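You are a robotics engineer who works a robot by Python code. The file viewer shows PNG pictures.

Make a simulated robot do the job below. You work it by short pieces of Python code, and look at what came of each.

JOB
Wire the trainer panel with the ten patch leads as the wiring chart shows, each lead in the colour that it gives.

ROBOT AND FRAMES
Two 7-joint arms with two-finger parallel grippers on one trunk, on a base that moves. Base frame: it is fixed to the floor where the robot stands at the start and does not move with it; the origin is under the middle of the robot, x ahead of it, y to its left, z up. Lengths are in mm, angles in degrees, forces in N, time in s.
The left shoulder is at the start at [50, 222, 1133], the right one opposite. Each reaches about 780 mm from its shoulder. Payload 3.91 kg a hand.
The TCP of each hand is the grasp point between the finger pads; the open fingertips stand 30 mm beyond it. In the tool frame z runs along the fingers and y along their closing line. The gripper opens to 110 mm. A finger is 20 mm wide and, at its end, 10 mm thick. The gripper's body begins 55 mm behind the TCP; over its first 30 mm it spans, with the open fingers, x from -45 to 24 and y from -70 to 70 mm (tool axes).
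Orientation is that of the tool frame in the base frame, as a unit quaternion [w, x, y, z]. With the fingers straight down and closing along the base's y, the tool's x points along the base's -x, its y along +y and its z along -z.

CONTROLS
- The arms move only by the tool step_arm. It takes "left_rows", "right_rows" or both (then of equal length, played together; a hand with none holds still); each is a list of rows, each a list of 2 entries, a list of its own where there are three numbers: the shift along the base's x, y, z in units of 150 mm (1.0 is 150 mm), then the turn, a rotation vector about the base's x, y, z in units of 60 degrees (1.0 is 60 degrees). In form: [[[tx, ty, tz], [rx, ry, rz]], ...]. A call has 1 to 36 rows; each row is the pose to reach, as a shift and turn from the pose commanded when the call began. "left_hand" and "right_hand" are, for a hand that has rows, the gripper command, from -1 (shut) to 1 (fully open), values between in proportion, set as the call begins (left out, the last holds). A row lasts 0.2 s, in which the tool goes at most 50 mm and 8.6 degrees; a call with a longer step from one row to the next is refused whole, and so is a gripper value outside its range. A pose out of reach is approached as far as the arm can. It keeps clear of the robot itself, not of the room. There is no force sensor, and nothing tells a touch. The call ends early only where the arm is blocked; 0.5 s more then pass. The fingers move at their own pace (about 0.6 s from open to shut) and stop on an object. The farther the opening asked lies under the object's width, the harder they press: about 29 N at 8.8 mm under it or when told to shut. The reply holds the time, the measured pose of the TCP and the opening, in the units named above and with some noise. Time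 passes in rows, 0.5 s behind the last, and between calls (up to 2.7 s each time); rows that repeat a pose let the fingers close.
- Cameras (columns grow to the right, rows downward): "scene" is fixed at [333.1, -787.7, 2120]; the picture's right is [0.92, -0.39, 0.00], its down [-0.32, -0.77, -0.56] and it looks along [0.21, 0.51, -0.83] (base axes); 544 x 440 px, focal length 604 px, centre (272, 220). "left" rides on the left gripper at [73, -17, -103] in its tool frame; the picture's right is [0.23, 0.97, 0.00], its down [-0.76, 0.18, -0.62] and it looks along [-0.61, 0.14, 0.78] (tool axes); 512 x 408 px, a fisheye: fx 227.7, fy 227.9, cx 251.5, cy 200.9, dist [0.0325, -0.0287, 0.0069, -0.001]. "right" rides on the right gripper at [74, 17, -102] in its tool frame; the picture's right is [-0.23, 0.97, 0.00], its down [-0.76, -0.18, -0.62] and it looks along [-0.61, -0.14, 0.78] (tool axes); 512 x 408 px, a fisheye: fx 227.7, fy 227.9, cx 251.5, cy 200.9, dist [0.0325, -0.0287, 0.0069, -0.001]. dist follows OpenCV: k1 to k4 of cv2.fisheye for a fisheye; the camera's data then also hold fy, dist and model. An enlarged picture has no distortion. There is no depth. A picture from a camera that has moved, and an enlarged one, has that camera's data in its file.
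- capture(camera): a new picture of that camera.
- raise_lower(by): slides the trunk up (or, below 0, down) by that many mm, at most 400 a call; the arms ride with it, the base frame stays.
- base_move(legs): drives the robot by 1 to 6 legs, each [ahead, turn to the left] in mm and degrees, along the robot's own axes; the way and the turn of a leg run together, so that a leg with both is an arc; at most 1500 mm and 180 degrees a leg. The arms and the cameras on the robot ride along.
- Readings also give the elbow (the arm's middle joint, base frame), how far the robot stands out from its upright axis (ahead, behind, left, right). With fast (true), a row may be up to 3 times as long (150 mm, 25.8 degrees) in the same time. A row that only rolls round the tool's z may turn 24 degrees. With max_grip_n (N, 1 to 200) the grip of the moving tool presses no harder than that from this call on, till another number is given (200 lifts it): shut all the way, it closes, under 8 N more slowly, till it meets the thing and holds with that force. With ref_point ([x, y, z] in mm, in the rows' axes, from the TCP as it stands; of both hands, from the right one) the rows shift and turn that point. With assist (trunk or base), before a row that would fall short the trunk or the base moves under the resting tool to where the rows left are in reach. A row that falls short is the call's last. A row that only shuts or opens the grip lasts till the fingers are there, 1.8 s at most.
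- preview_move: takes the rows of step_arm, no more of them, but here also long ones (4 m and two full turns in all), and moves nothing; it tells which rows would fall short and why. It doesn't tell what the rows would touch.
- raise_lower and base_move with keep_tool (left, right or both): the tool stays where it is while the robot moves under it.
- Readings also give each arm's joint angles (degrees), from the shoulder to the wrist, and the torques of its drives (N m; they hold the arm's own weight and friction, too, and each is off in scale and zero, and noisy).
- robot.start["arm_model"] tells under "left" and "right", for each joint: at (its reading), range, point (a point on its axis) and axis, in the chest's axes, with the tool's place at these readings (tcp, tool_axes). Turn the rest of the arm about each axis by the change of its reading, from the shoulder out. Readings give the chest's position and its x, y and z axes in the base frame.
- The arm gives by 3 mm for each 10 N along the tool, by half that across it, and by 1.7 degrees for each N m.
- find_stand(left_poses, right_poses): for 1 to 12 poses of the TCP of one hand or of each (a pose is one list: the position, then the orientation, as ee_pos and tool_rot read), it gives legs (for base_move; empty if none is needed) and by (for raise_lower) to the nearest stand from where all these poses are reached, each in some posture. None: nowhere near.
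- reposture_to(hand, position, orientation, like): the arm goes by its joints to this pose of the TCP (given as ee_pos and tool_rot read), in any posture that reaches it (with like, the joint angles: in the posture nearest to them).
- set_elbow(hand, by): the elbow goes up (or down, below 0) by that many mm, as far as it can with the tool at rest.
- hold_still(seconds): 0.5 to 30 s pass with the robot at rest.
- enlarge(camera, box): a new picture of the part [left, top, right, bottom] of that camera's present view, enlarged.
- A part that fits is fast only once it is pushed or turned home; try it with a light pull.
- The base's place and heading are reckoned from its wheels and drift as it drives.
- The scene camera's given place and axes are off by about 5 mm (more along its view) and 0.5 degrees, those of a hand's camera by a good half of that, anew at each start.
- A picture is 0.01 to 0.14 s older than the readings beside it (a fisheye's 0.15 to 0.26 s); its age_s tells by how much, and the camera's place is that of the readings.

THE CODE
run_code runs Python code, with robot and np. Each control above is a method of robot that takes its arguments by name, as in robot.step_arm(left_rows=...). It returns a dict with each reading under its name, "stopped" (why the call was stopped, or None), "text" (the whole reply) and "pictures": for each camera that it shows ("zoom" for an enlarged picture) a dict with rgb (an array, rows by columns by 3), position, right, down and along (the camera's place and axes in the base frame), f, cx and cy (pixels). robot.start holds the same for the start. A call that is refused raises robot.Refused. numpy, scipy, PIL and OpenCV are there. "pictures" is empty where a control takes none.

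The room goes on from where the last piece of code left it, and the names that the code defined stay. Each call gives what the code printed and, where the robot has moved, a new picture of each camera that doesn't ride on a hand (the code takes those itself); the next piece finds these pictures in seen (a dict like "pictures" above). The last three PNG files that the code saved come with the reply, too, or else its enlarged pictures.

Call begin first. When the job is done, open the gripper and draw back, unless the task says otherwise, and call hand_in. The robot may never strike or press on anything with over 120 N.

Request:
begin()

```text
The code runs in /workdir/runs/start0.
time: 0.0
left_ee_pos: [340.5, 15.9, 1097.8]
left_tool_rot: [0.001, 0.001, 1.0, 0.0]
left_gripper_width: 109.9
left_joint angles: [106.6, 18.2, -77.6, 105.0, -69.9, 102.2, -89.3]
left_joint torques: [11.19, 0.8, 5.92, -2.7, 0.04, 0.05, -0.03]
left_elbow: [324.8, 297.5, 1217.6]
right_ee_pos: [347.6, -309.5, 1148.1]
right_tool_rot: [-0.001, 0.001, 1.0, 0.0]
right_gripper_width: 110.2
right_joint angles: [-7.8, 129.3, 26.4, 109.2, -48.3, 90.1, -148.6]
right_joint torques: [5.53, 7.06, 4.9, -2.49, 0.0, 0.09, -0.02]
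right_elbow: [92.5, -447.6, 1322.3]
trunk travel left (down, up): [-375.0, 107.0]
robot x, y, heading: [3.5, 0.8, 0.1]
stands out: [397.0, 293.0, 353.0, 521.0]
chest position: [-0.2, 0.2, 1132.2]
chest axes: [[1.0, 0.0, 0.0], [0.0, 1.0, 0.0], [0.0, 0.0, 1.0]]
at 0 s; pictures: scene
```

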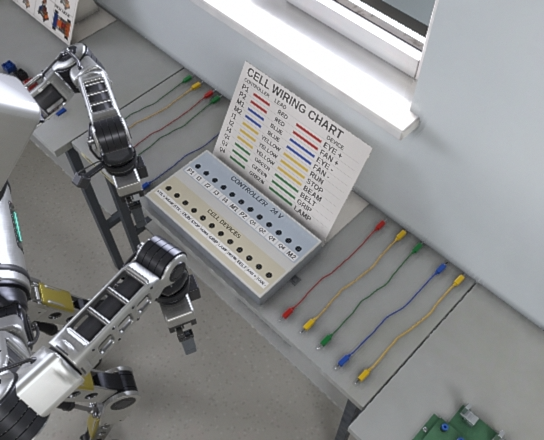

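```python
from PIL import Image
import cv2, json
def save(p,name,scale=1):
    im=Image.fromarray(p['rgb'] if isinstance(p,dict) else p)
    if scale!=1: im=im.resize((int(im.width*scale),int(im.height*scale)),Image.LANCZOS)
    im.save(name)
print(robot.start.keys())
print(robot.start['text'])
print(robot.start['arm_model'])
r=robot.enlarge(camera='scene',box=[200,55,385,245]); save(r['pictures']['zoom'],'a.png'); print(r['text'], {k:v for k,v in r['pictures']['zoom'].items() if k!='rgb'}, r['pictures']['zoom']['rgb'].shape)
r=robot.enlarge(camera='scene',box=[140,145,330,310]); save(r['pictures']['zoom'],'b.png')
l=robot.capture(camera='left');rr=robot.capture(camera='right')
print({k:v for k,v in l['pictures']['left'].items() if k!='rgb'})
save(np.hstack([l['pictures']['left']['rgb'],rr['pictures']['right']['rgb']]),'c.png')
```

```text
dict_keys(['stopped', 'text', 'time', 'left_ee_pos', 'left_tool_rot', 'left_gripper_width', 'left_joint angles', 'left_joint torques', 'left_elbow', 'right_ee_pos', 'right_tool_rot', 'right_gripper_width', 'right_joint angles', 'right_joint torques', 'right_elbow', 'trunk travel left (down, up)', 'robot x, y, heading', 'stands out', 'chest position', 'chest axes', 'pictures', 'arm_model'])
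time: 0.0
left_ee_pos: [340.5, 15.9, 1097.8]
left_tool_rot: [0.001, 0.001, 1.0, 0.0]
left_gripper_width: 109.9
left_joint angles: [106.6, 18.2, -77.6, 105.0, -69.9, 102.2, -89.3]
left_joint torques: [11.19, 0.8, 5.92, -2.7, 0.04, 0.05, -0.03]
left_elbow: [324.8, 297.5, 1217.6]
right_ee_pos: [347.6, -309.5, 1148.1]
right_tool_rot: [-0.001, 0.001, 1.0, 0.0]
right_gripper_width: 110.2
right_joint angles: [-7.8, 129.3, 26.4, 109.2, -48.3, 90.1, -148.6]
right_joint torques: [5.53, 7.06, 4.9, -2.49, 0.0, 0.09, -0.02]
right_elbow: [92.5, -447.6, 1322.3]
trunk travel left (down, up): [-375.0, 107.0]
robot x, y, heading: [3.5, 0.8, 0.1]
stands out: [397.0, 293.0, 353.0, 521.0]
chest position: [-0.2, 0.2, 1132.2]
chest axes: [[1.0, 0.0, 0.0], [0.0, 1.0, 0.0], [0.0, 0.0, 1.0]]
{'left': {'at': [106.57, 18.15, -77.63, 104.99, -69.86, 102.24, -89.3], 'range': [[-66.0, 170.0], [-23.0, 147.0], [-147.0, 147.0], [2.0, 144.0], [-164.0, 164.0], [-115.0, 115.0], [-172.0, 172.0]], 'point': [[50.0, 157.8, 0.0], [50.0, 222.2, 0.0], [131.3, 250.1, 24.2], [325.7, 296.4, 86.5], [343.3, 207.6, 112.8], [340.8, 16.2, 154.3], [340.8, 16.2, 99.3]], 'axis': [[0.0, -1.0, 0.0], [-0.2852, 0.0, 0.9585], [-0.9108, -0.3116, -0.271], [0.3425, -0.2036, -0.9172], [0.0128, 0.9772, -0.2121], [0.9999, -0.0129, 0.0009], [-0.0009, 0.0, 1.0]], 'slides': [False, False, False, False, False, False, False], 'tcp': [340.9, 16.2, -35.7], 'tool_axes': [[-1.0, 0.0007, -0.0009], [0.0007, 1.0, 0.0], [0.0009, 0.0, -1.0]]}, 'right': {'at': [-7.76, 129.32, 26.44, 109.19, -48.29, 90.1, -148.61], 'range': [[-66.0, 170.0], [-23.0, 147.0], [-147.0, 147.0], [2.0, 144.0], [-164.0, 164.0], [-115.0, 115.0], [-172.0, 172.0]], 'point': [[50.0, -157.8, 0.0], [50.0, -222.2, 0.0], [57.6, -291.3, 56.1], [94.2, -446.8, 191.3], [180.6, -411.6, 204.7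], [347.8, -309.6, 205.1], [347.8, -309.6, 150.1]], 'axis': [[0.0, -1.0, 0.0], [-0.9908, 0.0, 0.1351], [0.0856, -0.7736, 0.6279], [-0.3477, 0.5674, 0.7465], [0.8537, 0.5208, 0.0018], [-0.5208, 0.8537, -0.0001], [0.0001, -0.0001, -1.0]], 'slides': [False, False, False, False, False, False, False], 'tcp': [347.8, -309.6, 15.1], 'tool_axes': [[-1.0, 0.0002, -0.0001], [0.0002, 1.0, -0.0001], [0.0001, -0.0001, -1.0]]}}
2.32 times; it has an f, cx and cy of its own {'position': array([ 333.1, -787.7, 2120. ]), 'right': array([ 0.9228, -0.3852,  0.    ]), 'down': array([-0.3204, -0.7676, -0.555 ]), 'along': array([ 0.2138,  0.5122, -0.8318]), 'f': 1399.8, 'cx': 224.5, 'cy': 382.1, 'age_s': 0.047} (440, 544, 3)
{'position': array([ 267.4,   -2.4, 1199.9]), 'right': array([-2.257e-01,  9.742e-01, -7.000e-04]), 'down': array([0.7616, 0.177 , 0.6235]), 'along': array([ 0.6075,  0.1401, -0.7818]), 'f': 227.7, 'cx': 251.5, 'cy': 200.9, 'fy': 227.9, 'dist': array([ 0.0325, -0.0287,  0.0069, -0.001 ]), 'model': 'fisheye', 'age_s': 0.218}
at 0 s; pictures: a.png, b.png, c.png
```

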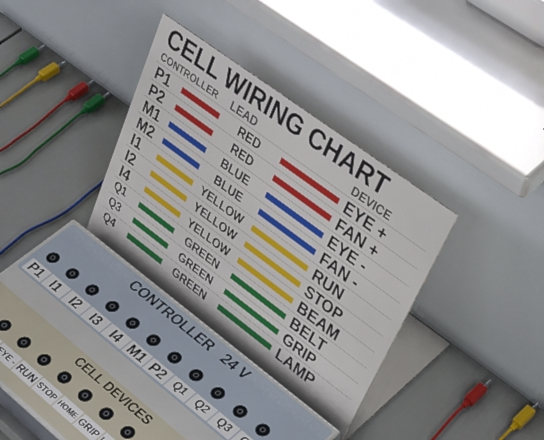

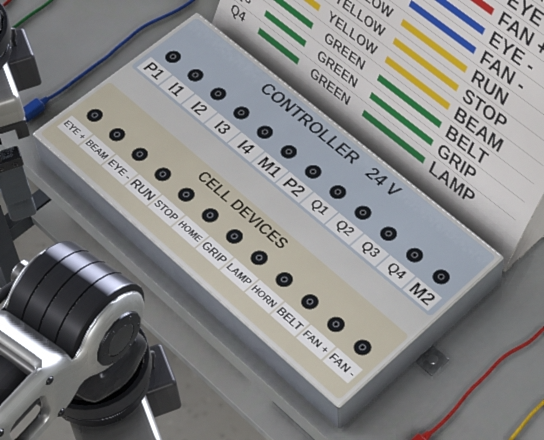

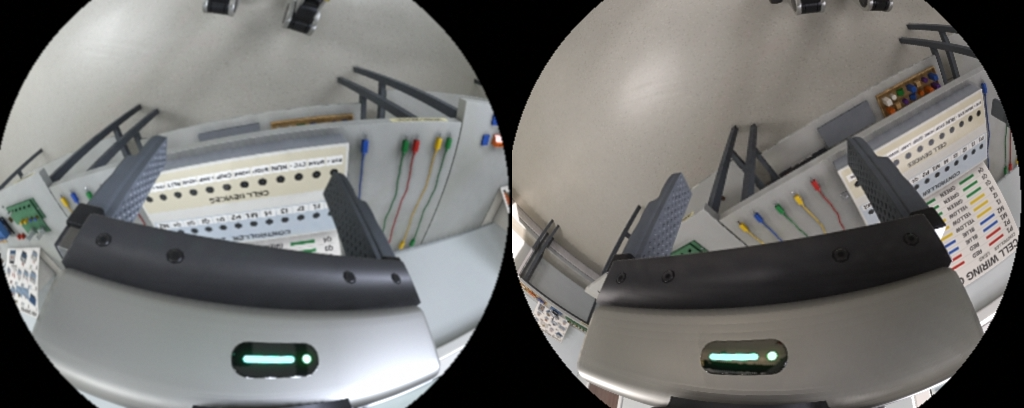

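```python
r=robot.enlarge(camera='scene',box=[270,290,390,390]); save(r['pictures']['zoom'],'a.png',1.5)
r=robot.enlarge(camera='scene',box=[360,205,480,305]); save(r['pictures']['zoom'],'b.png',1.5)
r=robot.enlarge(camera='left',box=[330,110,480,260]); save(r['pictures']['zoom'],'c.png',1.5); print({k:v for k,v in r['pictures']['zoom'].items() if k!='rgb'})
```

```text
{'position': array([ 267.4,   -2.4, 1199.9]), 'right': array([-2.257e-01,  9.742e-01, -7.000e-04]), 'down': array([0.7616, 0.177 , 0.6235]), 'along': array([ 0.6075,  0.1401, -0.7818]), 'f': 381.0, 'cx': -136.7, 'cy': 306.0, 'age_s': 0.218}
at 0 s; pictures: a.png, b.png, c.png
```

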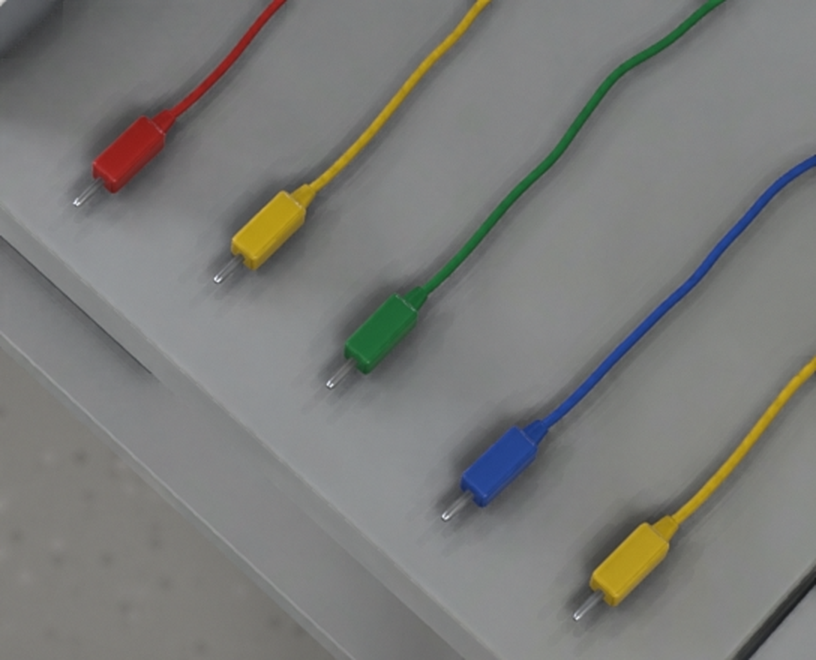

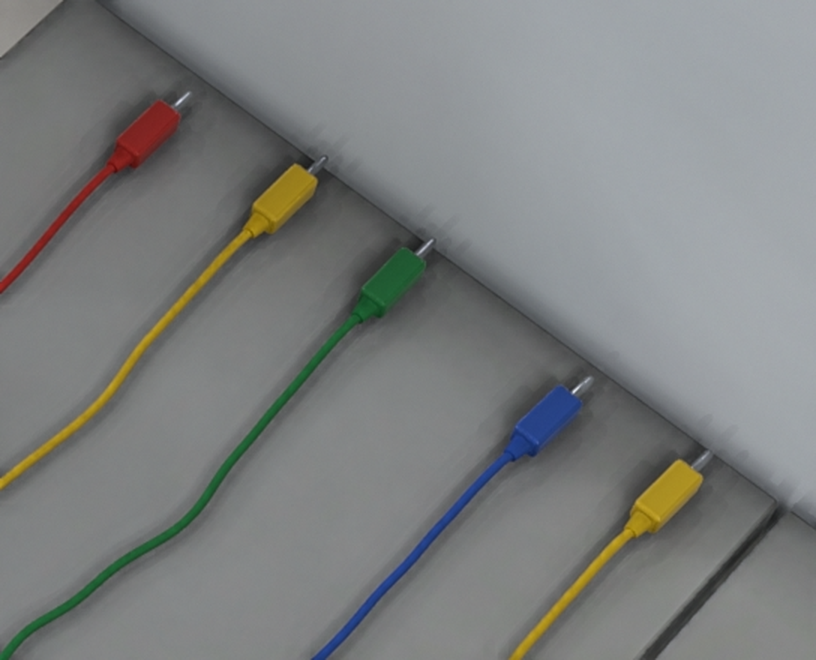

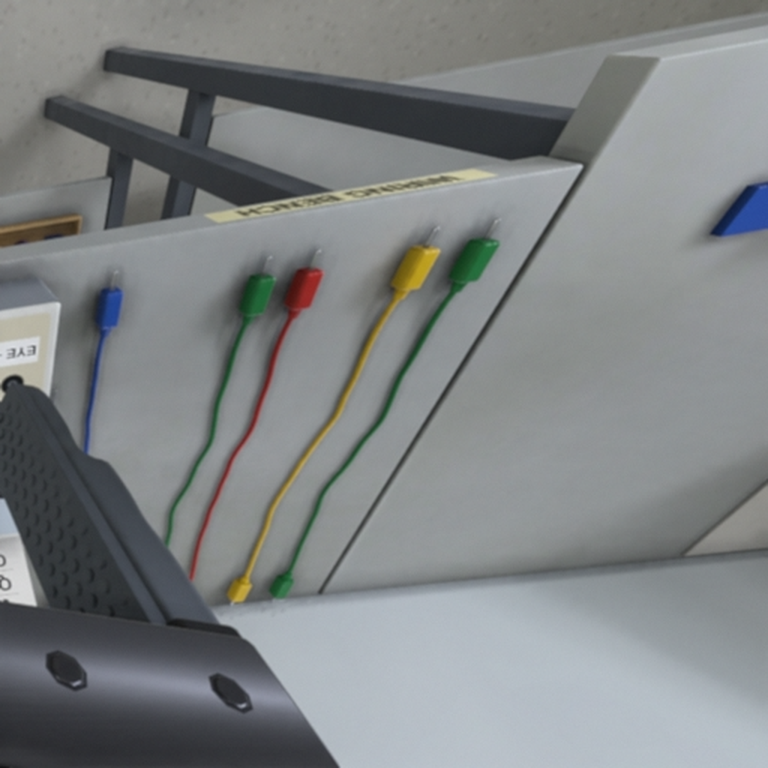

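```python
from scipy.spatial.transform import Rotation as Rot
from PIL import ImageDraw
def ray(p,u,v):
    fx=p['f']; fy=p.get('fy',fx)
    x=(u-p['cx'])/fx; y=(v-p['cy'])/fy
    if p.get('model')=='fisheye':
        td=np.hypot(x,y); t=td; k=p['dist']
        for _ in range(20):
            t=t-(t*(1+k[0]*t**2+k[1]*t**4+k[2]*t**6+k[3]*t**8)-td)/(1+3*k[0]*t**2+5*k[1]*t**4+7*k[2]*t**6+9*k[3]*t**8)
        s=np.sin(t)/max(td,1e-9); d=np.array([x*s,y*s,np.cos(t)])
    else: d=np.array([x,y,1.])
    d=d[0]*np.array(p['right'])+d[1]*np.array(p['down'])+d[2]*np.array(p['along'])
    return np.array(p['position'],float), d/np.linalg.norm(d)
def proj(p,X):
    d=np.array(X,float)-p['position']; x,y,z=d@p['right'],d@p['down'],d@p['along']
    fx=p['f']; fy=p.get('fy',fx)
    if p.get('model')=='fisheye':
        r=np.hypot(x,y); t=np.arctan2(r,z); k=p['dist']; td=t*(1+k[0]*t**2+k[1]*t**4+k[2]*t**6+k[3]*t**8)
        return np.array([p['cx']+fx*td*x/r,p['cy']+fy*td*y/r])
    return np.array([p['cx']+fx*x/z,p['cy']+fy*y/z])
def onz(p,u,v,z):
    o,d=ray(p,u,v); return o+d*(z-o[2])/d[2]
def tri(rays):
    A=np.zeros((3,3));b=np.zeros(3)
    for o,d in rays:
        M=np.eye(3)-np.outer(d,d);A+=M;b+=M@o
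    X=np.linalg.solve(A,b)
    return X,[round(float(np.linalg.norm(np.cross(X-o,d))),2) for o,d in rays]
np.set_printoptions(precision=2,suppress=True,linewidth=160)
S0=robot.start['pictures']['scene']; L0=l['pictures']['left']; R0=rr['pictures']['right']
zb=robot.enlarge(camera='scene',box=[140,145,330,310])['pictures']['zoom']
za=robot.enlarge(camera='scene',box=[270,290,390,390])['pictures']['zoom']
zl=robot.enlarge(camera='left',box=[130,125,370,255])['pictures']['zoom']
zr=robot.enlarge(camera='right',box=[200,150,360,280])['pictures']['zoom']
save(zl,'a.png',2);save(zr,'b.png',2);print(zl['rgb'].shape,zr['rgb'].shape,za['rgb'].shape)
```

```text
(512, 512, 3) (512, 512, 3) (440, 544, 3)
at 0 s; pictures: a.png, b.png
```

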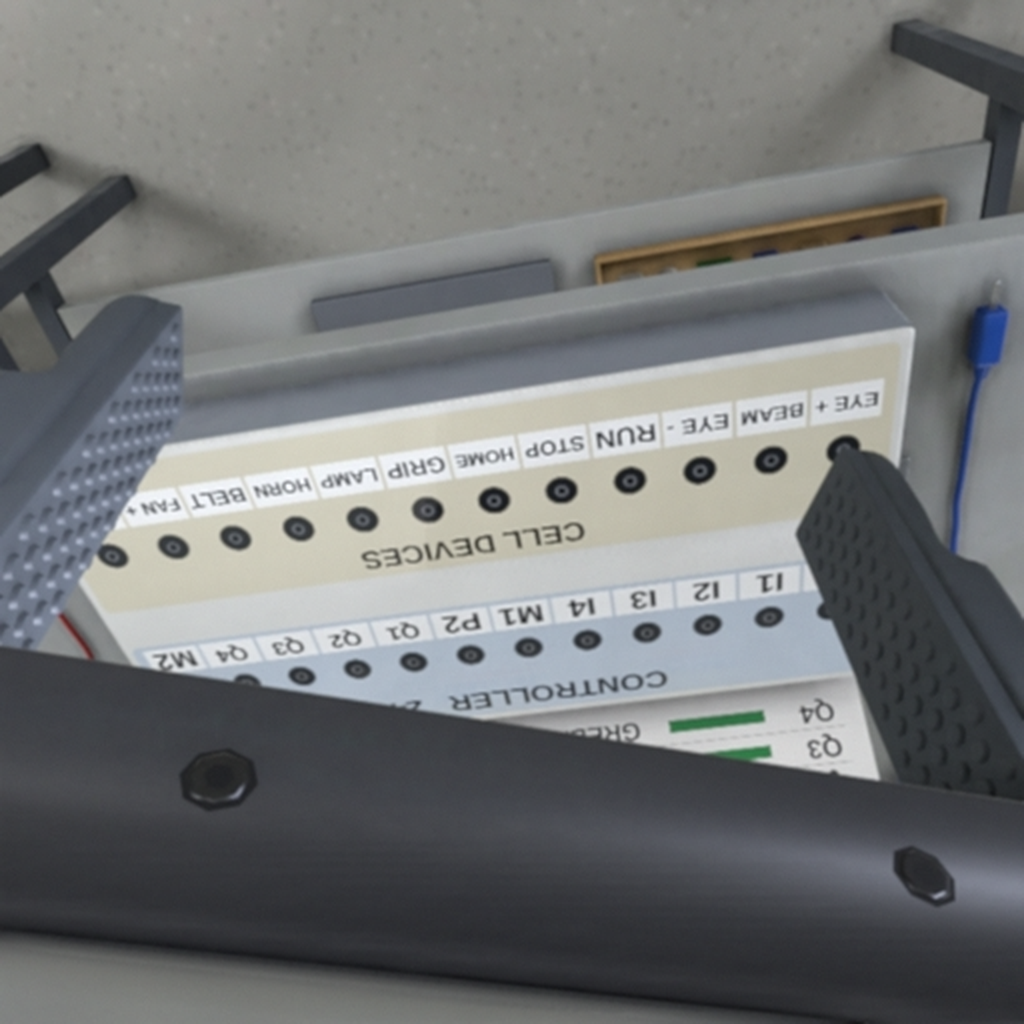

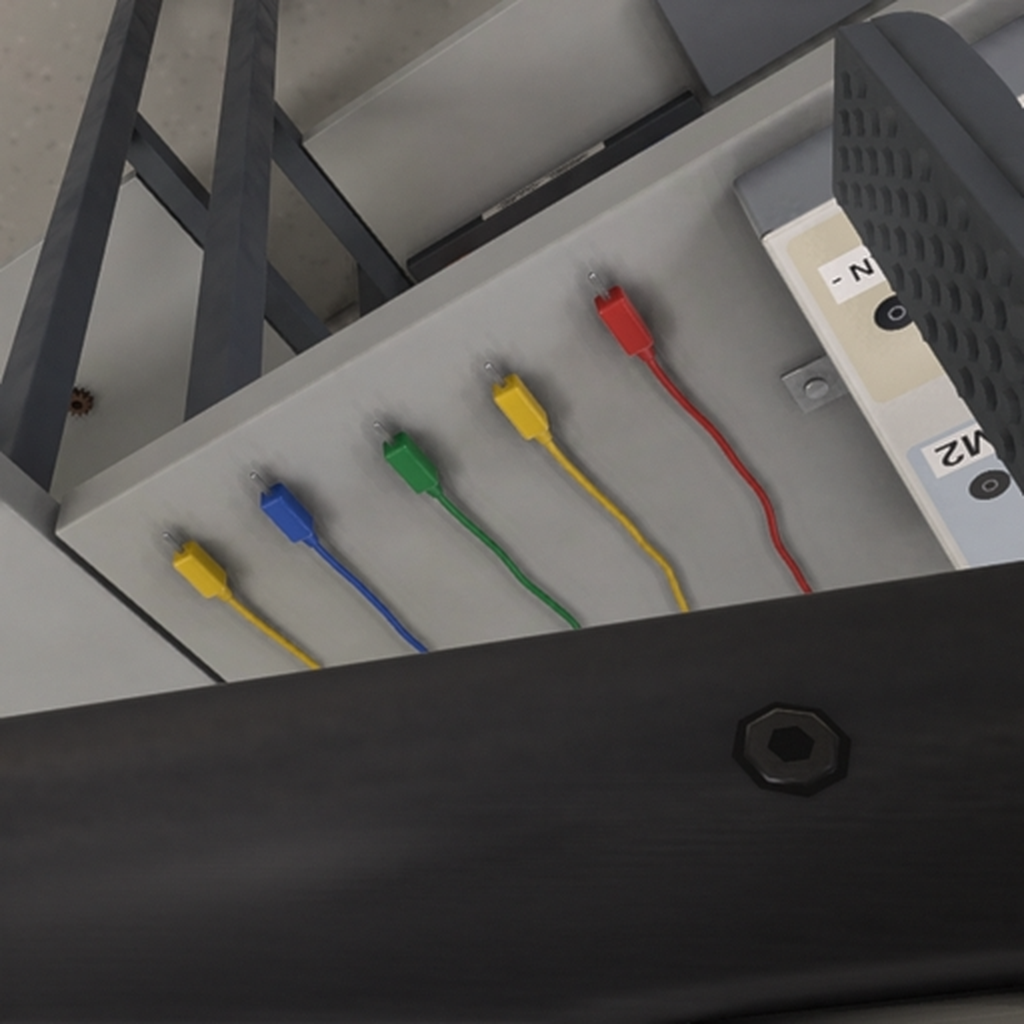

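```python
# near plugs right
pa=[(128,153),(268,229),(380,332),(498,467),(630,562)]
pb=[(624,320),(520,405),(410,462),(286,512),(200,569)]
for a,b in zip(pa,pb):
    print(tri([ray(za,a[0]/1.5,a[1]/1.5),ray(zr,b[0]/2,b[1]/2)]))
dv_s=[(95,115),(117,134),(140,154),(163,174),(186,194),(210,215),(235,236),(259,258),(284,279),(310,302),(336,324),(362,347)]
dv_l=[(844,449),(771,459),(700,470),(630,480),(561,490),(494,500),(428,510),(362,519),(298,528),(235,537),(174,546),(113,555)]
for a,b in zip(dv_s,dv_l): print('dev',tri([ray(zb,*a),ray(zl,b[0]/2,b[1]/2)]))
ct_s=[(195,75),(218,93),(241,112),(265,132),(288,151),(313,171),(338,192),(363,212),(388,233)]
ct_l=[(769,617),(707,624),(647,632),(587,639),(528,647),(470,654),(413,661),(357,669),(301,676)]
for a,b in zip(ct_s,ct_l): print('ctl',tri([ray(zb,*a),ray(zl,b[0]/2,b[1]/2)]))
```

```text
(array([ 602.68, -237.59,  803.62]), [0.87, 0.87])
(array([ 636.33, -284.57,  804.85]), [1.24, 1.24])
(array([ 655.53, -335.95,  807.19]), [1.48, 1.48])
(array([ 671.27, -396.15,  808.35]), [1.52, 1.52])
(array([ 696.86, -443.8 ,  809.45]), [1.92, 1.92])
dev (array([450.45, 209.63, 825.39]), [0.44, 0.44])
dev (array([462.73, 174.53, 829.76]), [1.24, 1.24])
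dev (array([475.76, 140.75, 832.35]), [1.32, 1.32])
dev (array([488.34, 107.31, 835.03]), [1.66, 1.66])
dev (array([500.55,  74.14, 838.26]), [2.03, 2.03])
dev (array([513.52,  41.89, 839.47]), [2.01, 2.01])
dev (array([527.03,   9.95, 840.26]), [2.19, 2.19])
dev (array([539.02, -22.57, 842.18]), [2.16, 2.16])
dev (array([551.67, -54.04, 843.75]), [2.65, 2.65])
dev (array([564.87, -85.92, 843.87]), [2.52, 2.52])
dev (array([ 577.82, -116.89,  844.66]), [2.73, 2.73])
dev (array([ 590.28, -148.22,  845.83]), [2.67, 2.67])
ctl (array([558.05, 212.15, 835.58]), [0.38, 0.38])
ctl (array([571.27, 179.81, 836.49]), [0.54, 0.54])
ctl (array([583.98, 147.38, 838.04]), [0.65, 0.65])
ctl (array([597.16, 114.87, 838.35]), [0.78, 0.78])
ctl (array([608.91,  82.31, 841.34]), [1.17, 1.17])
ctl (array([622.39,  50.46, 841.56]), [1.49, 1.49])
ctl (array([635.42,  18.43, 841.88]), [1.4, 1.4])
ctl (array([648.14, -13.09, 843.59]), [1.59, 1.59])
ctl (array([660.22, -44.96, 845.17]), [1.75, 1.75])
at 0 s; pictures: none, as the robot has not moved
```

```python
import time
for nm,pts,z in [('dev',[dv_s[0],dv_s[-1]],845),('ctl',[(173,56),(441,277)],845),('panel corners',[(35,134),(197,13),(503,257),(339,405)],845),('panel bottom',[(340,428)],800)]:
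    print(nm,[onz(zb,*p,z) for p in pts])
for nm,pts,z in [('far plugs',[(380,226),(402,234),(418,249),(441,269),(459,281)],807),('near',[(288,313),(308,326),(326,340),(343,362),(363,376)],807),('table corner',[(349,399),(477,283),(367,205)],800),('left far',[(188,78),(196,86),(209,94),(216,99)],807)]:
    print(nm,[onz(S0,*p,z) for p in pts])
print('left near',[onz(L0,*p,807) for p in [(364,146),(406,145),(416,145),(438,144),(447,145)]])
r=robot.enlarge(camera='scene',box=[140,240,240,370]); save(r['pictures']['zoom'],'a.png',1.5)
r=robot.enlarge(camera='scene',box=[0,240,200,440]); save(r['pictures']['zoom'],'b.png',1.5)
r=robot.enlarge(camera='scene',box=[180,0,480,240]); save(r['pictures']['zoom'],'c.png',1.5)
```

```text
dev [array([448.85, 195.02, 845.  ]), array([ 592.6 , -145.77,  845.  ])]
ctl [array([543.76, 235.96, 845.  ]), array([ 687.74, -106.27,  845.  ])]
panel corners [array([387.84, 195.41, 845.  ]), array([584.85, 280.2 , 845.  ]), array([ 749.72, -108.68,  845.  ]), array([ 551.97, -191.23,  845.  ])]
panel bottom [array([ 551.92, -191.78,  800.  ])]
far plugs [array([ 921.95, -104.39,  807.  ]), array([ 962.45, -147.93,  807.  ]), array([ 977.56, -202.93,  807.  ]), array([1000.77, -275.16,  807.  ]), array([1023.72, -321.03,  807.  ])]
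near [array([ 603.56, -238.15,  807.  ]), array([ 633.5 , -286.55,  807.  ]), array([ 657.36, -334.16,  807.  ]), array([ 670.05, -396.6 ,  807.  ]), array([ 696.74, -442.86,  807.  ])]
table corner [array([ 646.45, -475.26,  800.  ]), array([1065.17, -340.3 ,  800.  ]), array([924.98, -28.15, 800.  ])]
left far [array([634.16, 608.92, 807.  ]), array([645.81, 566.18, 807.  ]), array([671.22, 518.47, 807.  ]), array([683.7 , 490.45, 807.  ])]
left near [array([384.12, 256.48, 807.  ]), array([348.29, 356.43, 807.  ]), array([338.57, 383.9 , 807.  ]), array([311.87, 449.33, 807.  ]), array([302.41, 481.92, 807.  ])]
at 0 s; pictures: a.png, b.png, c.png
```

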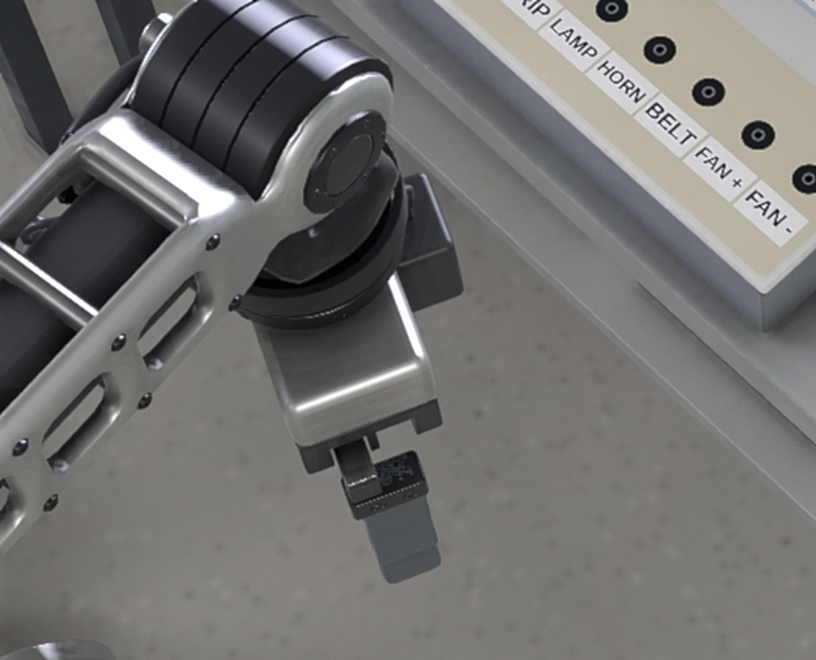

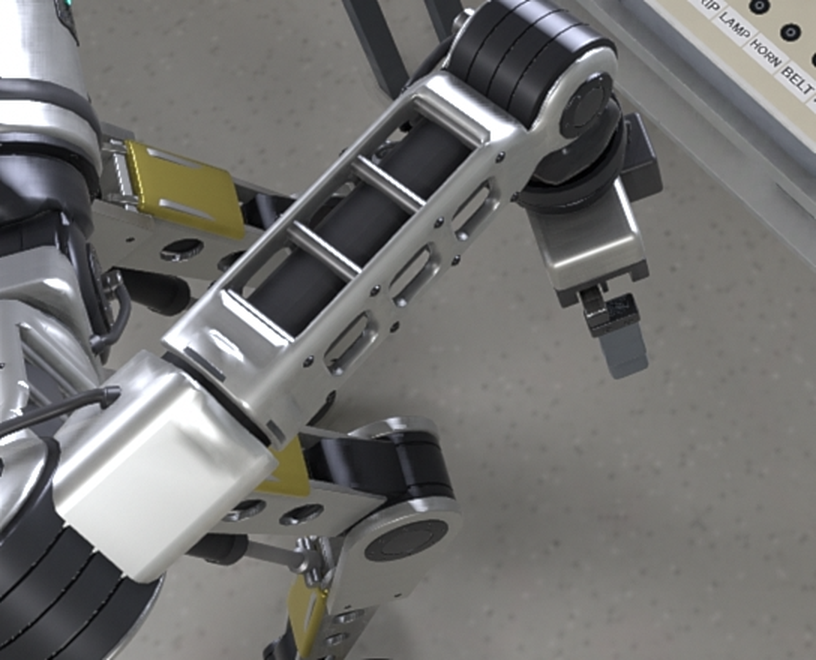

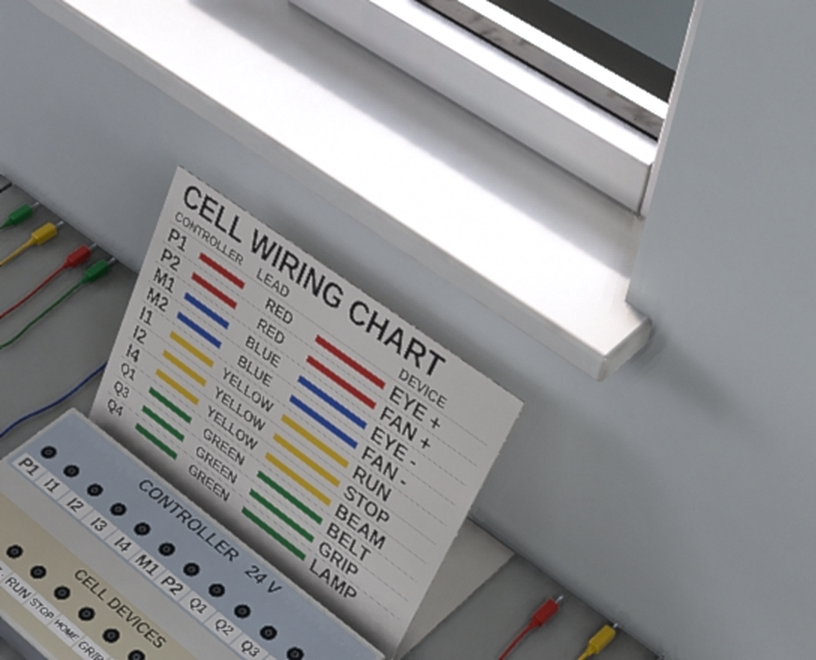

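```python
def q2R(q): return Rot.from_quat([q[1],q[2],q[3],q[0]]).as_matrix()
def R2q(R):
    q=Rot.from_matrix(R).as_quat(); return [float(q[3]),float(q[0]),float(q[1]),float(q[2])]
last=robot.start
CMD={}
def sync(r,hands=('left','right')):
    for h in hands: CMD[h]=(np.array(r[h+'_ee_pos'],float),q2R(r[h+'_tool_rot']))
sync(robot.start)
def meas(r,h): return np.array(r[h+'_ee_pos'],float),q2R(r[h+'_tool_rot'])
def interp(h,wps,mm=40,deg=7.5,n=None):
    """wps: list of (pos,R); returns list of absolute poses"""
    p,R=CMD[h]; out=[]
    for (p1,R1) in wps:
        p1=p if p1 is None else np.array(p1,float); R1=R if R1 is None else R1
        rv=Rot.from_matrix(R1@R.T).as_rotvec()
        k=n or max(1,int(np.ceil(max(np.linalg.norm(p1-p)/mm,np.degrees(np.linalg.norm(rv))/deg))))
        for i in range(1,k+1):
            out.append((p+(p1-p)*i/k,Rot.from_rotvec(rv*i/k).as_matrix()@R))
        p,R=p1,R1
    return out
def torows(h,poses):
    p0,R0_=CMD[h]
    return [[((p-p0)/150).tolist(),(np.degrees(Rot.from_matrix(R@R0_.T).as_rotvec())/60).tolist()] for p,R in poses]
def play(paths,grip={},**kw):
    global last
    n=max(len(v) for v in paths.values())
    paths={h:list(v)+[v[-1]]*(n-len(v)) for h,v in paths.items()}
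    i=0
    while i<n:
        j=min(n,i+20 if n-i>36 else n)
        # keep each chunk under 170 deg
        for k in range(i+1,j+1):
            if any(np.degrees(Rot.from_matrix(v[k-1][1]@CMD[h][1].T).magnitude())>165 for h,v in paths.items()): j=k-1;break
        a={h+'_rows':torows(h,v[i:j]) for h,v in paths.items()}
        if i==0: a.update({h+'_hand':g for h,g in grip.items()})
        r=robot.step_arm(**a,**kw); last=r
        for h,v in paths.items(): CMD[h]=v[j-1]
        if r['stopped']:
            print('STOPPED',r['stopped']); print(r['text']); sync(r,paths.keys()); return r
        i=j
    return r
def mv(h,p=None,R=None,g=None,mm=40,deg=7.5,hold=0,**kw):
    ps=interp(h,[(p,R)],mm,deg); ps+=[ps[-1]]*hold
    return play({h:ps},{} if g is None else {h:g},**kw)
def gw(w): return float(np.clip(w/55-1,-1,1))
def err(r,h):
    p,R=meas(r,h); return p-CMD[h][0],np.degrees(Rot.from_matrix(R@CMD[h][1].T).as_rotvec())
def cap(c): return robot.capture(camera=c)['pictures'][c]
def zoom(c,box): return robot.enlarge(camera=c,box=[float(b) for b in box])['pictures']['zoom']
def Rz(a): return Rot.from_euler('z',a,degrees=True).as_matrix()
def Ry(a): return Rot.from_euler('y',a,degrees=True).as_matrix()
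def Rx(a): return Rot.from_euler('x',a,degrees=True).as_matrix()
DOWN=np.diag([-1.,1,-1])
for i in range(3):
    r=robot.hold_still(seconds=0.5); print(r['left_ee_pos'],r['left_tool_rot'],r['right_ee_pos'],r['right_tool_rot'],r['robot x, y, heading'],r['chest position'])
print(onz(L0,220,8,80),onz(L0,300,22,80),onz(R0,298,8,80),onz(R0,365,6,80))
print(robot.preview_move(right_rows=torows('right',[(np.array([300,-420,1200.]),Rz(180-1)@DOWN)]))['text'])
```

```text
[340.6, 15.9, 1097.9] [0.001, 0.001, 1.0, 0.0] [347.6, -309.5, 1148.0] [-0.001, 0.001, 1.0, 0.0] [3.5, 0.8, 0.1] [-0.2, 0.2, 1132.2]
[340.6, 15.9, 1097.8] [0.001, 0.001, 1.0, 0.0] [347.6, -309.5, 1148.1] [-0.001, 0.001, 1.0, 0.0] [3.5, 0.8, 0.1] [-0.2, 0.2, 1132.2]
[340.5, 15.9, 1097.8] [0.001, 0.001, 1.0, 0.0] [347.6, -309.5, 1148.1] [-0.001, 0.001, 1.0, 0.0] [3.5, 0.8, 0.1] [-0.2, 0.2, 1132.2]
[ 112.92 -181.33   80.  ] [ 93.95 178.79  80.  ] [123.31 -35.69  80.  ] [124.93 312.42  80.  ]
right hand would fall short: row 1 (row 1: joint 6, 7 at its end (1 is at the shoulder); short by 105.0 mm and 143.0 degrees; another posture of the arm reaches the last pose; with assist the robot looks for a place from which the rows are in reach)
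at 2 s; pictures: scene
```

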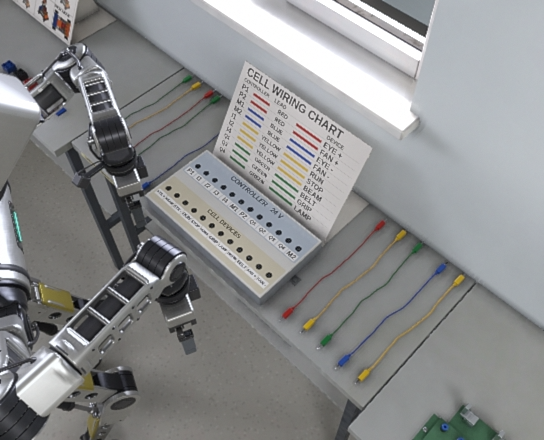

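```python
AM=robot.start['arm_model']
def fk(h,q,full=False):
    m=AM[h]; R=np.eye(3); t=np.zeros(3); pts=[]; axs=[]
    for i in range(7):
        a=np.array(m['axis'][i]);a=a/np.linalg.norm(a); p=np.array(m['point'][i])
        pts.append(R@p+t); axs.append(R@a)
        Ri=Rot.from_rotvec(a*np.radians(q[i]-m['at'][i])).as_matrix()
        t=R@(p-Ri@p)+t; R=R@Ri
    P=R@np.array(m['tcp'])+t; RR=R@np.array(m['tool_axes']).T
    return (P,RR,np.array(pts),np.array(axs)) if full else (P,RR)
r=mv('right',[330,-420,1200],Rx(-35)@Ry(35)@DOWN)
print(r['text'])
print(fk('right',r['right_joint angles']), meas(r,'right'), err(r,'right'))
save(cap('right'),'a.png',1.6)
```

```text
time: 3.2
left_ee_pos: [340.4, 15.8, 1097.9]
left_tool_rot: [0.001, 0.001, 1.0, 0.0]
left_gripper_width: 109.9
left_joint angles: [106.6, 18.1, -77.6, 104.9, -69.8, 102.3, -89.3]
left_joint torques: [11.79, 0.62, 5.97, -2.85, 0.03, 0.08, -0.02]
left_elbow: [324.3, 296.7, 1220.5]
right_ee_pos: [333.2, -400.6, 1188.3]
right_tool_rot: [-0.233, 0.073, 0.941, -0.233]
right_gripper_width: 110.2
right_joint angles: [-16.8, 146.8, 15.6, 91.6, -54.2, 115.1, -159.9]
right_joint torques: [7.58, 6.3, 3.59, -2.63, -0.22, 0.77, 0.0]
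right_elbow: [142.6, -383.2, 1366.3]
right hand out of reach, approached as far as the arm can: row 6 (row 6: joint 2, 6 at its end (1 is at the shoulder); short by 6.0 mm and 2.0 degrees)
right joints allow a turn about the tool's z of: [330.0, -10.0]
trunk travel left (down, up): [-375.0, 107.0]
robot x, y, heading: [3.5, 0.8, 0.1]
stands out: [476.0, 293.0, 353.0, 472.0]
chest position: [0.1, -0.4, 1131.9]
chest axes: [[1.0, 0.0, 0.0001], [0.0, 1.0, 0.0], [-0.0001, 0.0, 1.0]]
(array([ 332.87, -399.68,   56.96]), array([[-0.88,  0.03, -0.47],
       [ 0.24,  0.88, -0.41],
       [ 0.4 , -0.47, -0.78]])) (array([ 333.2, -400.6, 1188.3]), array([[-0.88,  0.03, -0.47],
       [ 0.25,  0.88, -0.4 ],
       [ 0.4 , -0.47, -0.78]])) (array([  3.2,  19.4, -11.7]), array([ 6.66, -6.63,  2.14]))
at 3 s; pictures: scene, a.png
```

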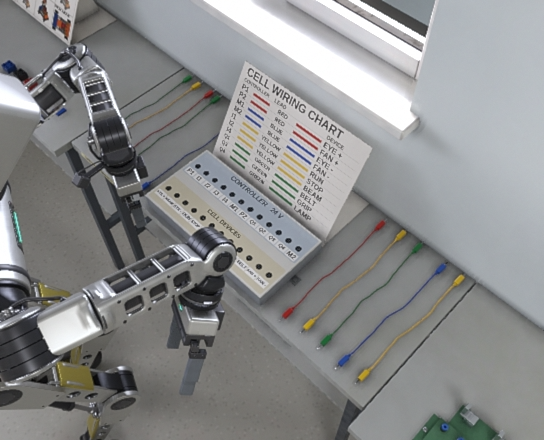

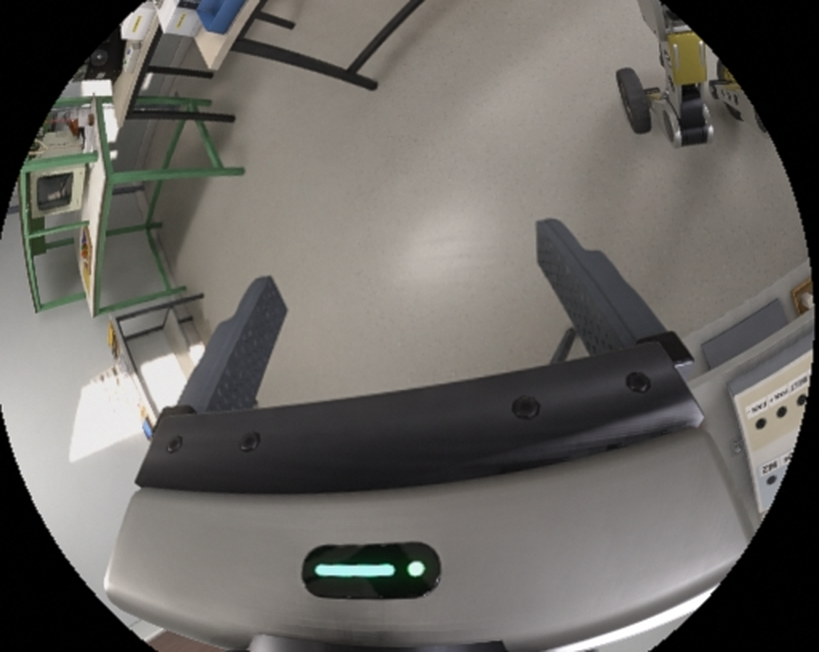

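```python
r=mv('right',[330,-250,1150],DOWN)
r=robot.base_move(legs=[[0,-55.8],[180,0],[0,78.5]])
print(r['text']); last=r; sync(r)
save(np.hstack([cap('left')['rgb'],cap('right')['rgb']]),'c.png')
```

```text
time: 12.3
left_ee_pos: [410.1, 4.5, 1097.2]
left_tool_rot: [0.0, -0.2, 0.98, 0.0]
left_gripper_width: 109.9
left_joint angles: [106.5, 18.2, -77.6, 105.0, -69.9, 102.3, -89.3]
left_joint torques: [11.75, 0.38, 5.88, -2.7, 0.04, 0.06, 0.0]
left_elbow: [284.3, 257.4, 1221.9]
right_ee_pos: [498.9, -225.6, 1138.8]
right_tool_rot: [0.043, -0.215, 0.973, 0.066]
right_gripper_width: 110.2
right_joint angles: [-10.3, 128.6, 36.9, 120.0, -46.2, 79.2, -136.3]
right_joint torques: [5.51, 5.19, 4.4, -2.82, -0.03, -0.07, 0.02]
right_elbow: [367.8, -517.6, 1323.5]
trunk travel left (down, up): [-375.0, 108.0]
robot x, y, heading: [99.4, -144.9, 22.8]
stands out: [397.0, 293.0, 354.0, 521.0]
chest position: [102.0, -143.9, 1131.9]
chest axes: [[0.9203, 0.3912, 0.0], [-0.3912, 0.9203, -0.0001], [0.0, 0.0001, 1.0]]
at 12 s; pictures: scene, c.png
```

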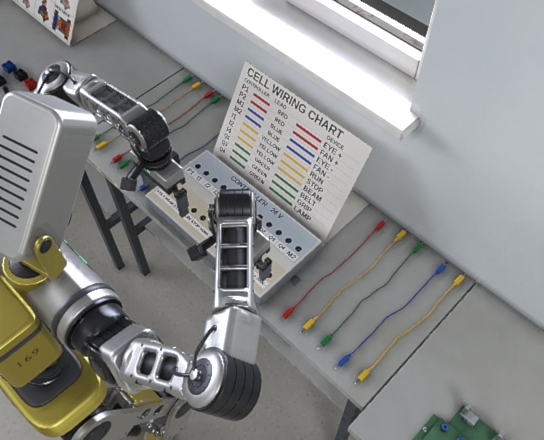

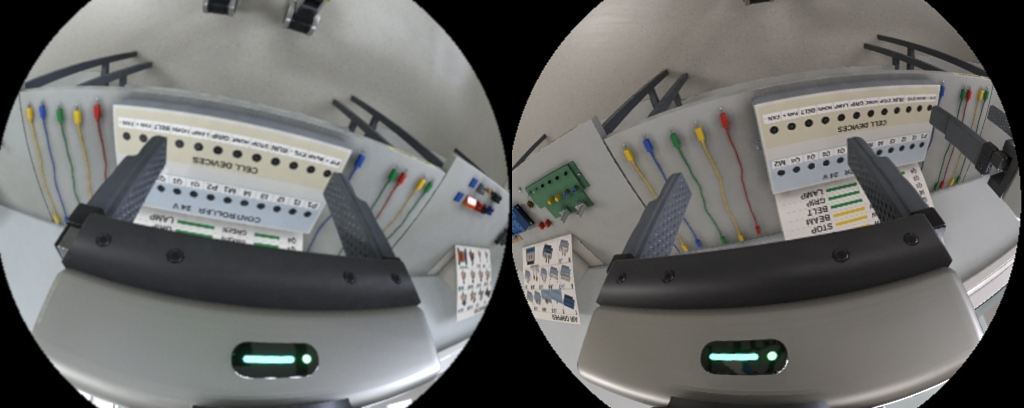

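```python
TH=22.9; RW=Rz(TH); OW=RW@np.array([0,-180.,0])   # bench frame -> base frame
def toW(p): return RW@np.array(p,float)+OW
def toT(p): return RW.T@(np.array(p,float)-OW)
def meas(r,h): return toT(r[h+'_ee_pos']),RW.T@q2R(r[h+'_tool_rot'])
def sync(r,hands=('left','right')):
    for h in hands: CMD[h]=meas(r,h)
def torows(h,poses):
    p0,R0_=CMD[h]
    return [[(RW@(p-p0)/150).tolist(),(RW@np.degrees(Rot.from_matrix(R@R0_.T).as_rotvec())/60).tolist()] for p,R in poses]
def picT(p):
    p=dict(p); p['position']=toT(p['position'])
    for k in ('right','down','along'): p[k]=RW.T@np.array(p[k])
    return p
def cap(c): return picT(robot.capture(camera=c)['pictures'][c])
def zoom(c,box): return picT(robot.enlarge(camera=c,box=[float(b) for b in box])['pictures']['zoom'])
class Short(Exception): pass
def play(paths,grip={},**kw):
    global last
    n=max(len(v) for v in paths.values())
    paths={h:list(v)+[v[-1]]*(n-len(v)) for h,v in paths.items()}
    i=0
    while i<n:
        j=min(n,i+36)
        for k in range(i+1,j+1):
            if any(np.degrees(Rot.from_matrix(v[k-1][1]@CMD[h][1].T).magnitude())>165 for h,v in paths.items()): j=k-1;break
        a={h+'_rows':torows(h,v[i:j]) for h,v in paths.items()}
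        if i==0: a.update({h+'_hand':g for h,g in grip.items()})
        r=robot.step_arm(**a,**kw); last=r
        for h,v in paths.items(): CMD[h]=v[j-1]
        if r['stopped'] or 'out of reach' in r['text'] or 'short by' in r['text'] or 'blocked' in r['text']:
            print('STOPPED',r['stopped']); print(r['text']); sync(r,paths.keys()); raise Short()
        i=j
    return r
def ori(a,yaw=0,roll=0): return Rz(yaw)@Ry(-(90-a))@DOWN@Rz(roll)
def chest(r=None):
    r=r or last
    return toT(r['chest position']),RW.T@np.array(r['chest axes']).T
def ik(h,p,R,q0,dz=0,w=0.02,iters=80):
    c,C=chest(); p=C.T@(np.array(p,float)-c-[0,0,dz]); R=C.T@R
    rg=np.array(AM[h]['range']); mid=rg.mean(1); hw=(rg[:,1]-rg[:,0])/2
    q=np.array(q0,float)
    for it in range(iters):
        P,RR,pts,axs=fk(h,q,True)
        e=np.r_[(p-P)/300,Rot.from_matrix(R@RR.T).as_rotvec()]
        J=np.vstack([np.cross(axs,P-pts).T/300,axs.T])
        Ji=J.T@np.linalg.inv(J@J.T+1e-4*np.eye(6))
        g=-((q-mid)/hw)**5*w*10 if it<iters-8 else np.zeros(7)
        dq=Ji@e+(np.eye(7)-Ji@J)@g
        m=np.abs(dq).max()
        if m>0.3: dq*=0.3/m
        q=np.clip(q+np.degrees(dq),rg[:,0],rg[:,1])
    return q,np.linalg.norm(e),np.minimum(q-rg[:,0],rg[:,1]-q).min(),C@pts[3]+c+[0,0,dz]
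sync(last); print(chest(),CMD)
rng=np.random.default_rng(0)
def sols(h,p,R,n=14,dz=0):
    rg=np.array(AM[h]['range']); out=[]
    for i in range(n):
        q,e,m,el=ik(h,p,R,rng.uniform(rg[:,0],rg[:,1]),dz)
        if e<2e-3 and not any(np.abs(q-o[0]).max()<15 for o in out): out.append((q,m,el))
    return sorted(out,key=lambda o:-o[1])
for h,s in (('left',1),('right',-1)):
  for nm,p,R in [('ins',[575,s*50,890],ori(55,-s*15)),('pick',[470,s*400,830],ori(80)),('hang',[400,0,1000],ori(55,-s*30))]:
    print(h,nm)
    for o in sols(h,p,R): print('  ',o[0].round(),round(o[1]),o[2].round())
```

```text
(array([  37.97,    7.75, 1131.9 ]), array([[ 1., -0.,  0.],
       [ 0.,  1.,  0.],
       [ 0., -0.,  1.]])) {'left': (array([ 379.53,   24.57, 1097.2 ]), array([[-1., -0.,  0.],
       [-0.,  1.,  0.],
       [ 0.,  0., -1.]])), 'right': (array([ 371.79, -221.95, 1138.8 ]), array([[-0.99, -0.04,  0.11],
       [-0.03,  0.99,  0.11],
       [-0.11,  0.11, -0.99]]))}
left ins
   [  87.   25. -103.   96. -128.   61. -110.] 36 [ 365.  338. 1114.]
left pick
   [ 32.  67. -40. 101.  66. -79.  25.] 36 [ 167.  500. 1034.]
   [  62.   74.  -78.  101. -106.   68. -151.] 21 [ 179.  510. 1087.]
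   [-55. 125.  16. 101.  99. -36.  31.] 11 [ 241.  472. 1216.]
left hang
   [ 119.   21. -109.  131. -112.   61.  -91.] 13 [ 340.  321. 1262.]
   [102.  25. -95. 131.  63. -76.  82.] 13 [ 361.  336. 1188.]
right ins
   [ 77.  29. -89.  98.  47. -67.  62.] 46 [ 352. -340. 1070.]
   [  88.   28. -104.   98. -127.   59. -110.] 37 [ 361. -335. 1119.]
   [ 46.  18. -49.  98.  26. -86.  36.] 29 [ 305. -290.  941.]
right pick
   [ 64.  75. -81.  99.  76. -66.  26.] 45 [ 176. -497. 1093.]
   [ 35.  71. -44.  99.  69. -76.  23.] 39 [ 165. -490. 1048.]
   [  70.   75.  -87.   99. -103.   65. -154.] 18 [ 178. -497. 1100.]
   [-54. 123.  15.  99. 101. -37.  27.] 12 [ 235. -461. 1214.]
   [ 93. -17. 116.  99. 102.  64.  94.] 6 [ 379. -145. 1139.]
right hang
   [ 107.   28.  -99.  133. -115.   71.  -97.] 11 [ 351. -335. 1208.]
   [ 97.  29. -91. 133.  62. -79.  78.] 11 [ 358. -338. 1164.]
at 12 s; pictures: none, as the robot has not moved
```

```python
def repost(h,p,R,like):
    global last
    q,e,m,el=ik(h,p,R,like,w=0.005)
    print(h,q.round(),e,m,el)
    r=robot.reposture_to(hand=h,position=toW(p).tolist(),orientation=R2q(RW@R),like=q.tolist()); last=r
    sync(r,[h]); return r
r=repost('right',[470,-300,1120],ori(55),[70,45,-85,98,60,-70,45]); print(r['right_joint angles'],CMD['right'])
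r=repost('left',[470,300,1120],ori(55),[70,45,-85,98,60,-70,45]); print(r['text'],CMD['left'])
save(np.hstack([cap('left')['rgb'],cap('right')['rgb']]),'c.png')
```

```text
right [100.  74. -70. 122.  82. -90.  47.] 2.2970567898666893e-15 22.179990818487212 [ 185.5  -495.41 1155.93]
[93.2, 73.6, -63.1, 122.2, 80.7, -91.5, 46.6] (array([ 469.67, -299.66, 1120.5 ]), array([[-0.82,  0.  ,  0.57],
       [ 0.  ,  1.  , -0.  ],
       [-0.57, -0.  , -0.82]]))
left [100.  72. -71. 123.  81. -90.  50.] 5.416380307940388e-16 20.93594911172245 [ 193.98  506.79 1163.07]
time: 22.1
left_ee_pos: [385.6, 294.1, 1120.2]
left_tool_rot: [0.296, -0.19, 0.934, 0.059]
left_gripper_width: 109.9
left_joint angles: [99.3, 71.6, -69.3, 122.5, 81.4, -90.8, 49.5]
left_joint torques: [8.4, -1.18, 5.78, -2.64, -0.38, 0.34, 0.0]
left_elbow: [54.4, 379.2, 1155.2]
right_ee_pos: [619.4, -259.2, 1120.3]
right_tool_rot: [0.293, -0.19, 0.935, 0.059]
right_gripper_width: 110.2
right_joint angles: [93.6, 73.3, -62.8, 121.8, 81.0, -92.1, 46.3]
right_joint torques: [6.8, -0.87, 5.92, -0.91, -0.29, 0.64, -0.01]
right_elbow: [439.9, -543.8, 1147.9]
trunk travel left (down, up): [-379.0, 104.0]
robot x, y, heading: [99.4, -144.9, 22.8]
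stands out: [458.0, 293.0, 565.0, 569.0]
chest position: [101.9, -144.5, 1134.2]
chest axes: [[0.9206, 0.3906, 0.0], [-0.3906, 0.9206, 0.0], [0.0, 0.0, 1.0]] (array([ 469.65,  300.87, 1120.2 ]), array([[-0.82, -0.  ,  0.58],
       [-0.  ,  1.  , -0.  ],
       [-0.58, -0.  , -0.82]]))
at 22 s; pictures: scene, c.png
```

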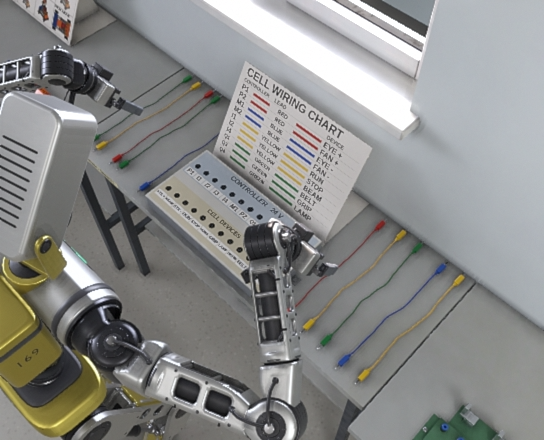

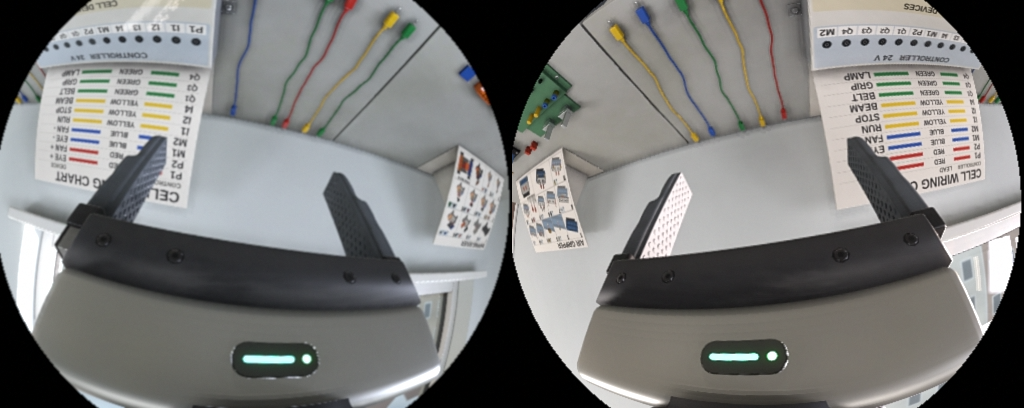

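```python
def zoomat(c,X,half,ref=None):
    ref=ref or cap(c); u,v=proj(ref,X); H,W=ref['rgb'].shape[:2]
    u=np.clip(u,half,W-half); v=np.clip(v,half,H-half)
    return zoom(c,[u-half,v-half,u+half,v+half])
def up(p): return (p['rgb'] if isinstance(p,dict) else p)[::-1,::-1]
r=mv('right',[480,-30,1100],ori(55,10)); print(err(r,'right'))
p=cap('right'); z=zoomat('right',[700,0,960],95,p); save(up(z),'a.png',1.8)
r=mv('right',[500,-30,930],ori(65,10)); print(err(r,'right'))
r=robot.hold_still(seconds=0.5); print(err(r,'right'))
p=cap('right'); save(up(p),'b.png',1.8)
z=zoomat('right',[490,-20,845],42,p); save(up(z),'c.png',1.5)
```

```text
(array([-0.36,  0.66,  1.8 ]), array([ 0.09, -0.32, -0.09]))
(array([-0.23,  0.52,  0.8 ]), array([-0.03, -0.05, -0.05]))
(array([-0.13,  0.48,  1.3 ]), array([-0.03, -0.05, -0.05]))
at 26 s; pictures: scene, a.png, b.png, c.png
```

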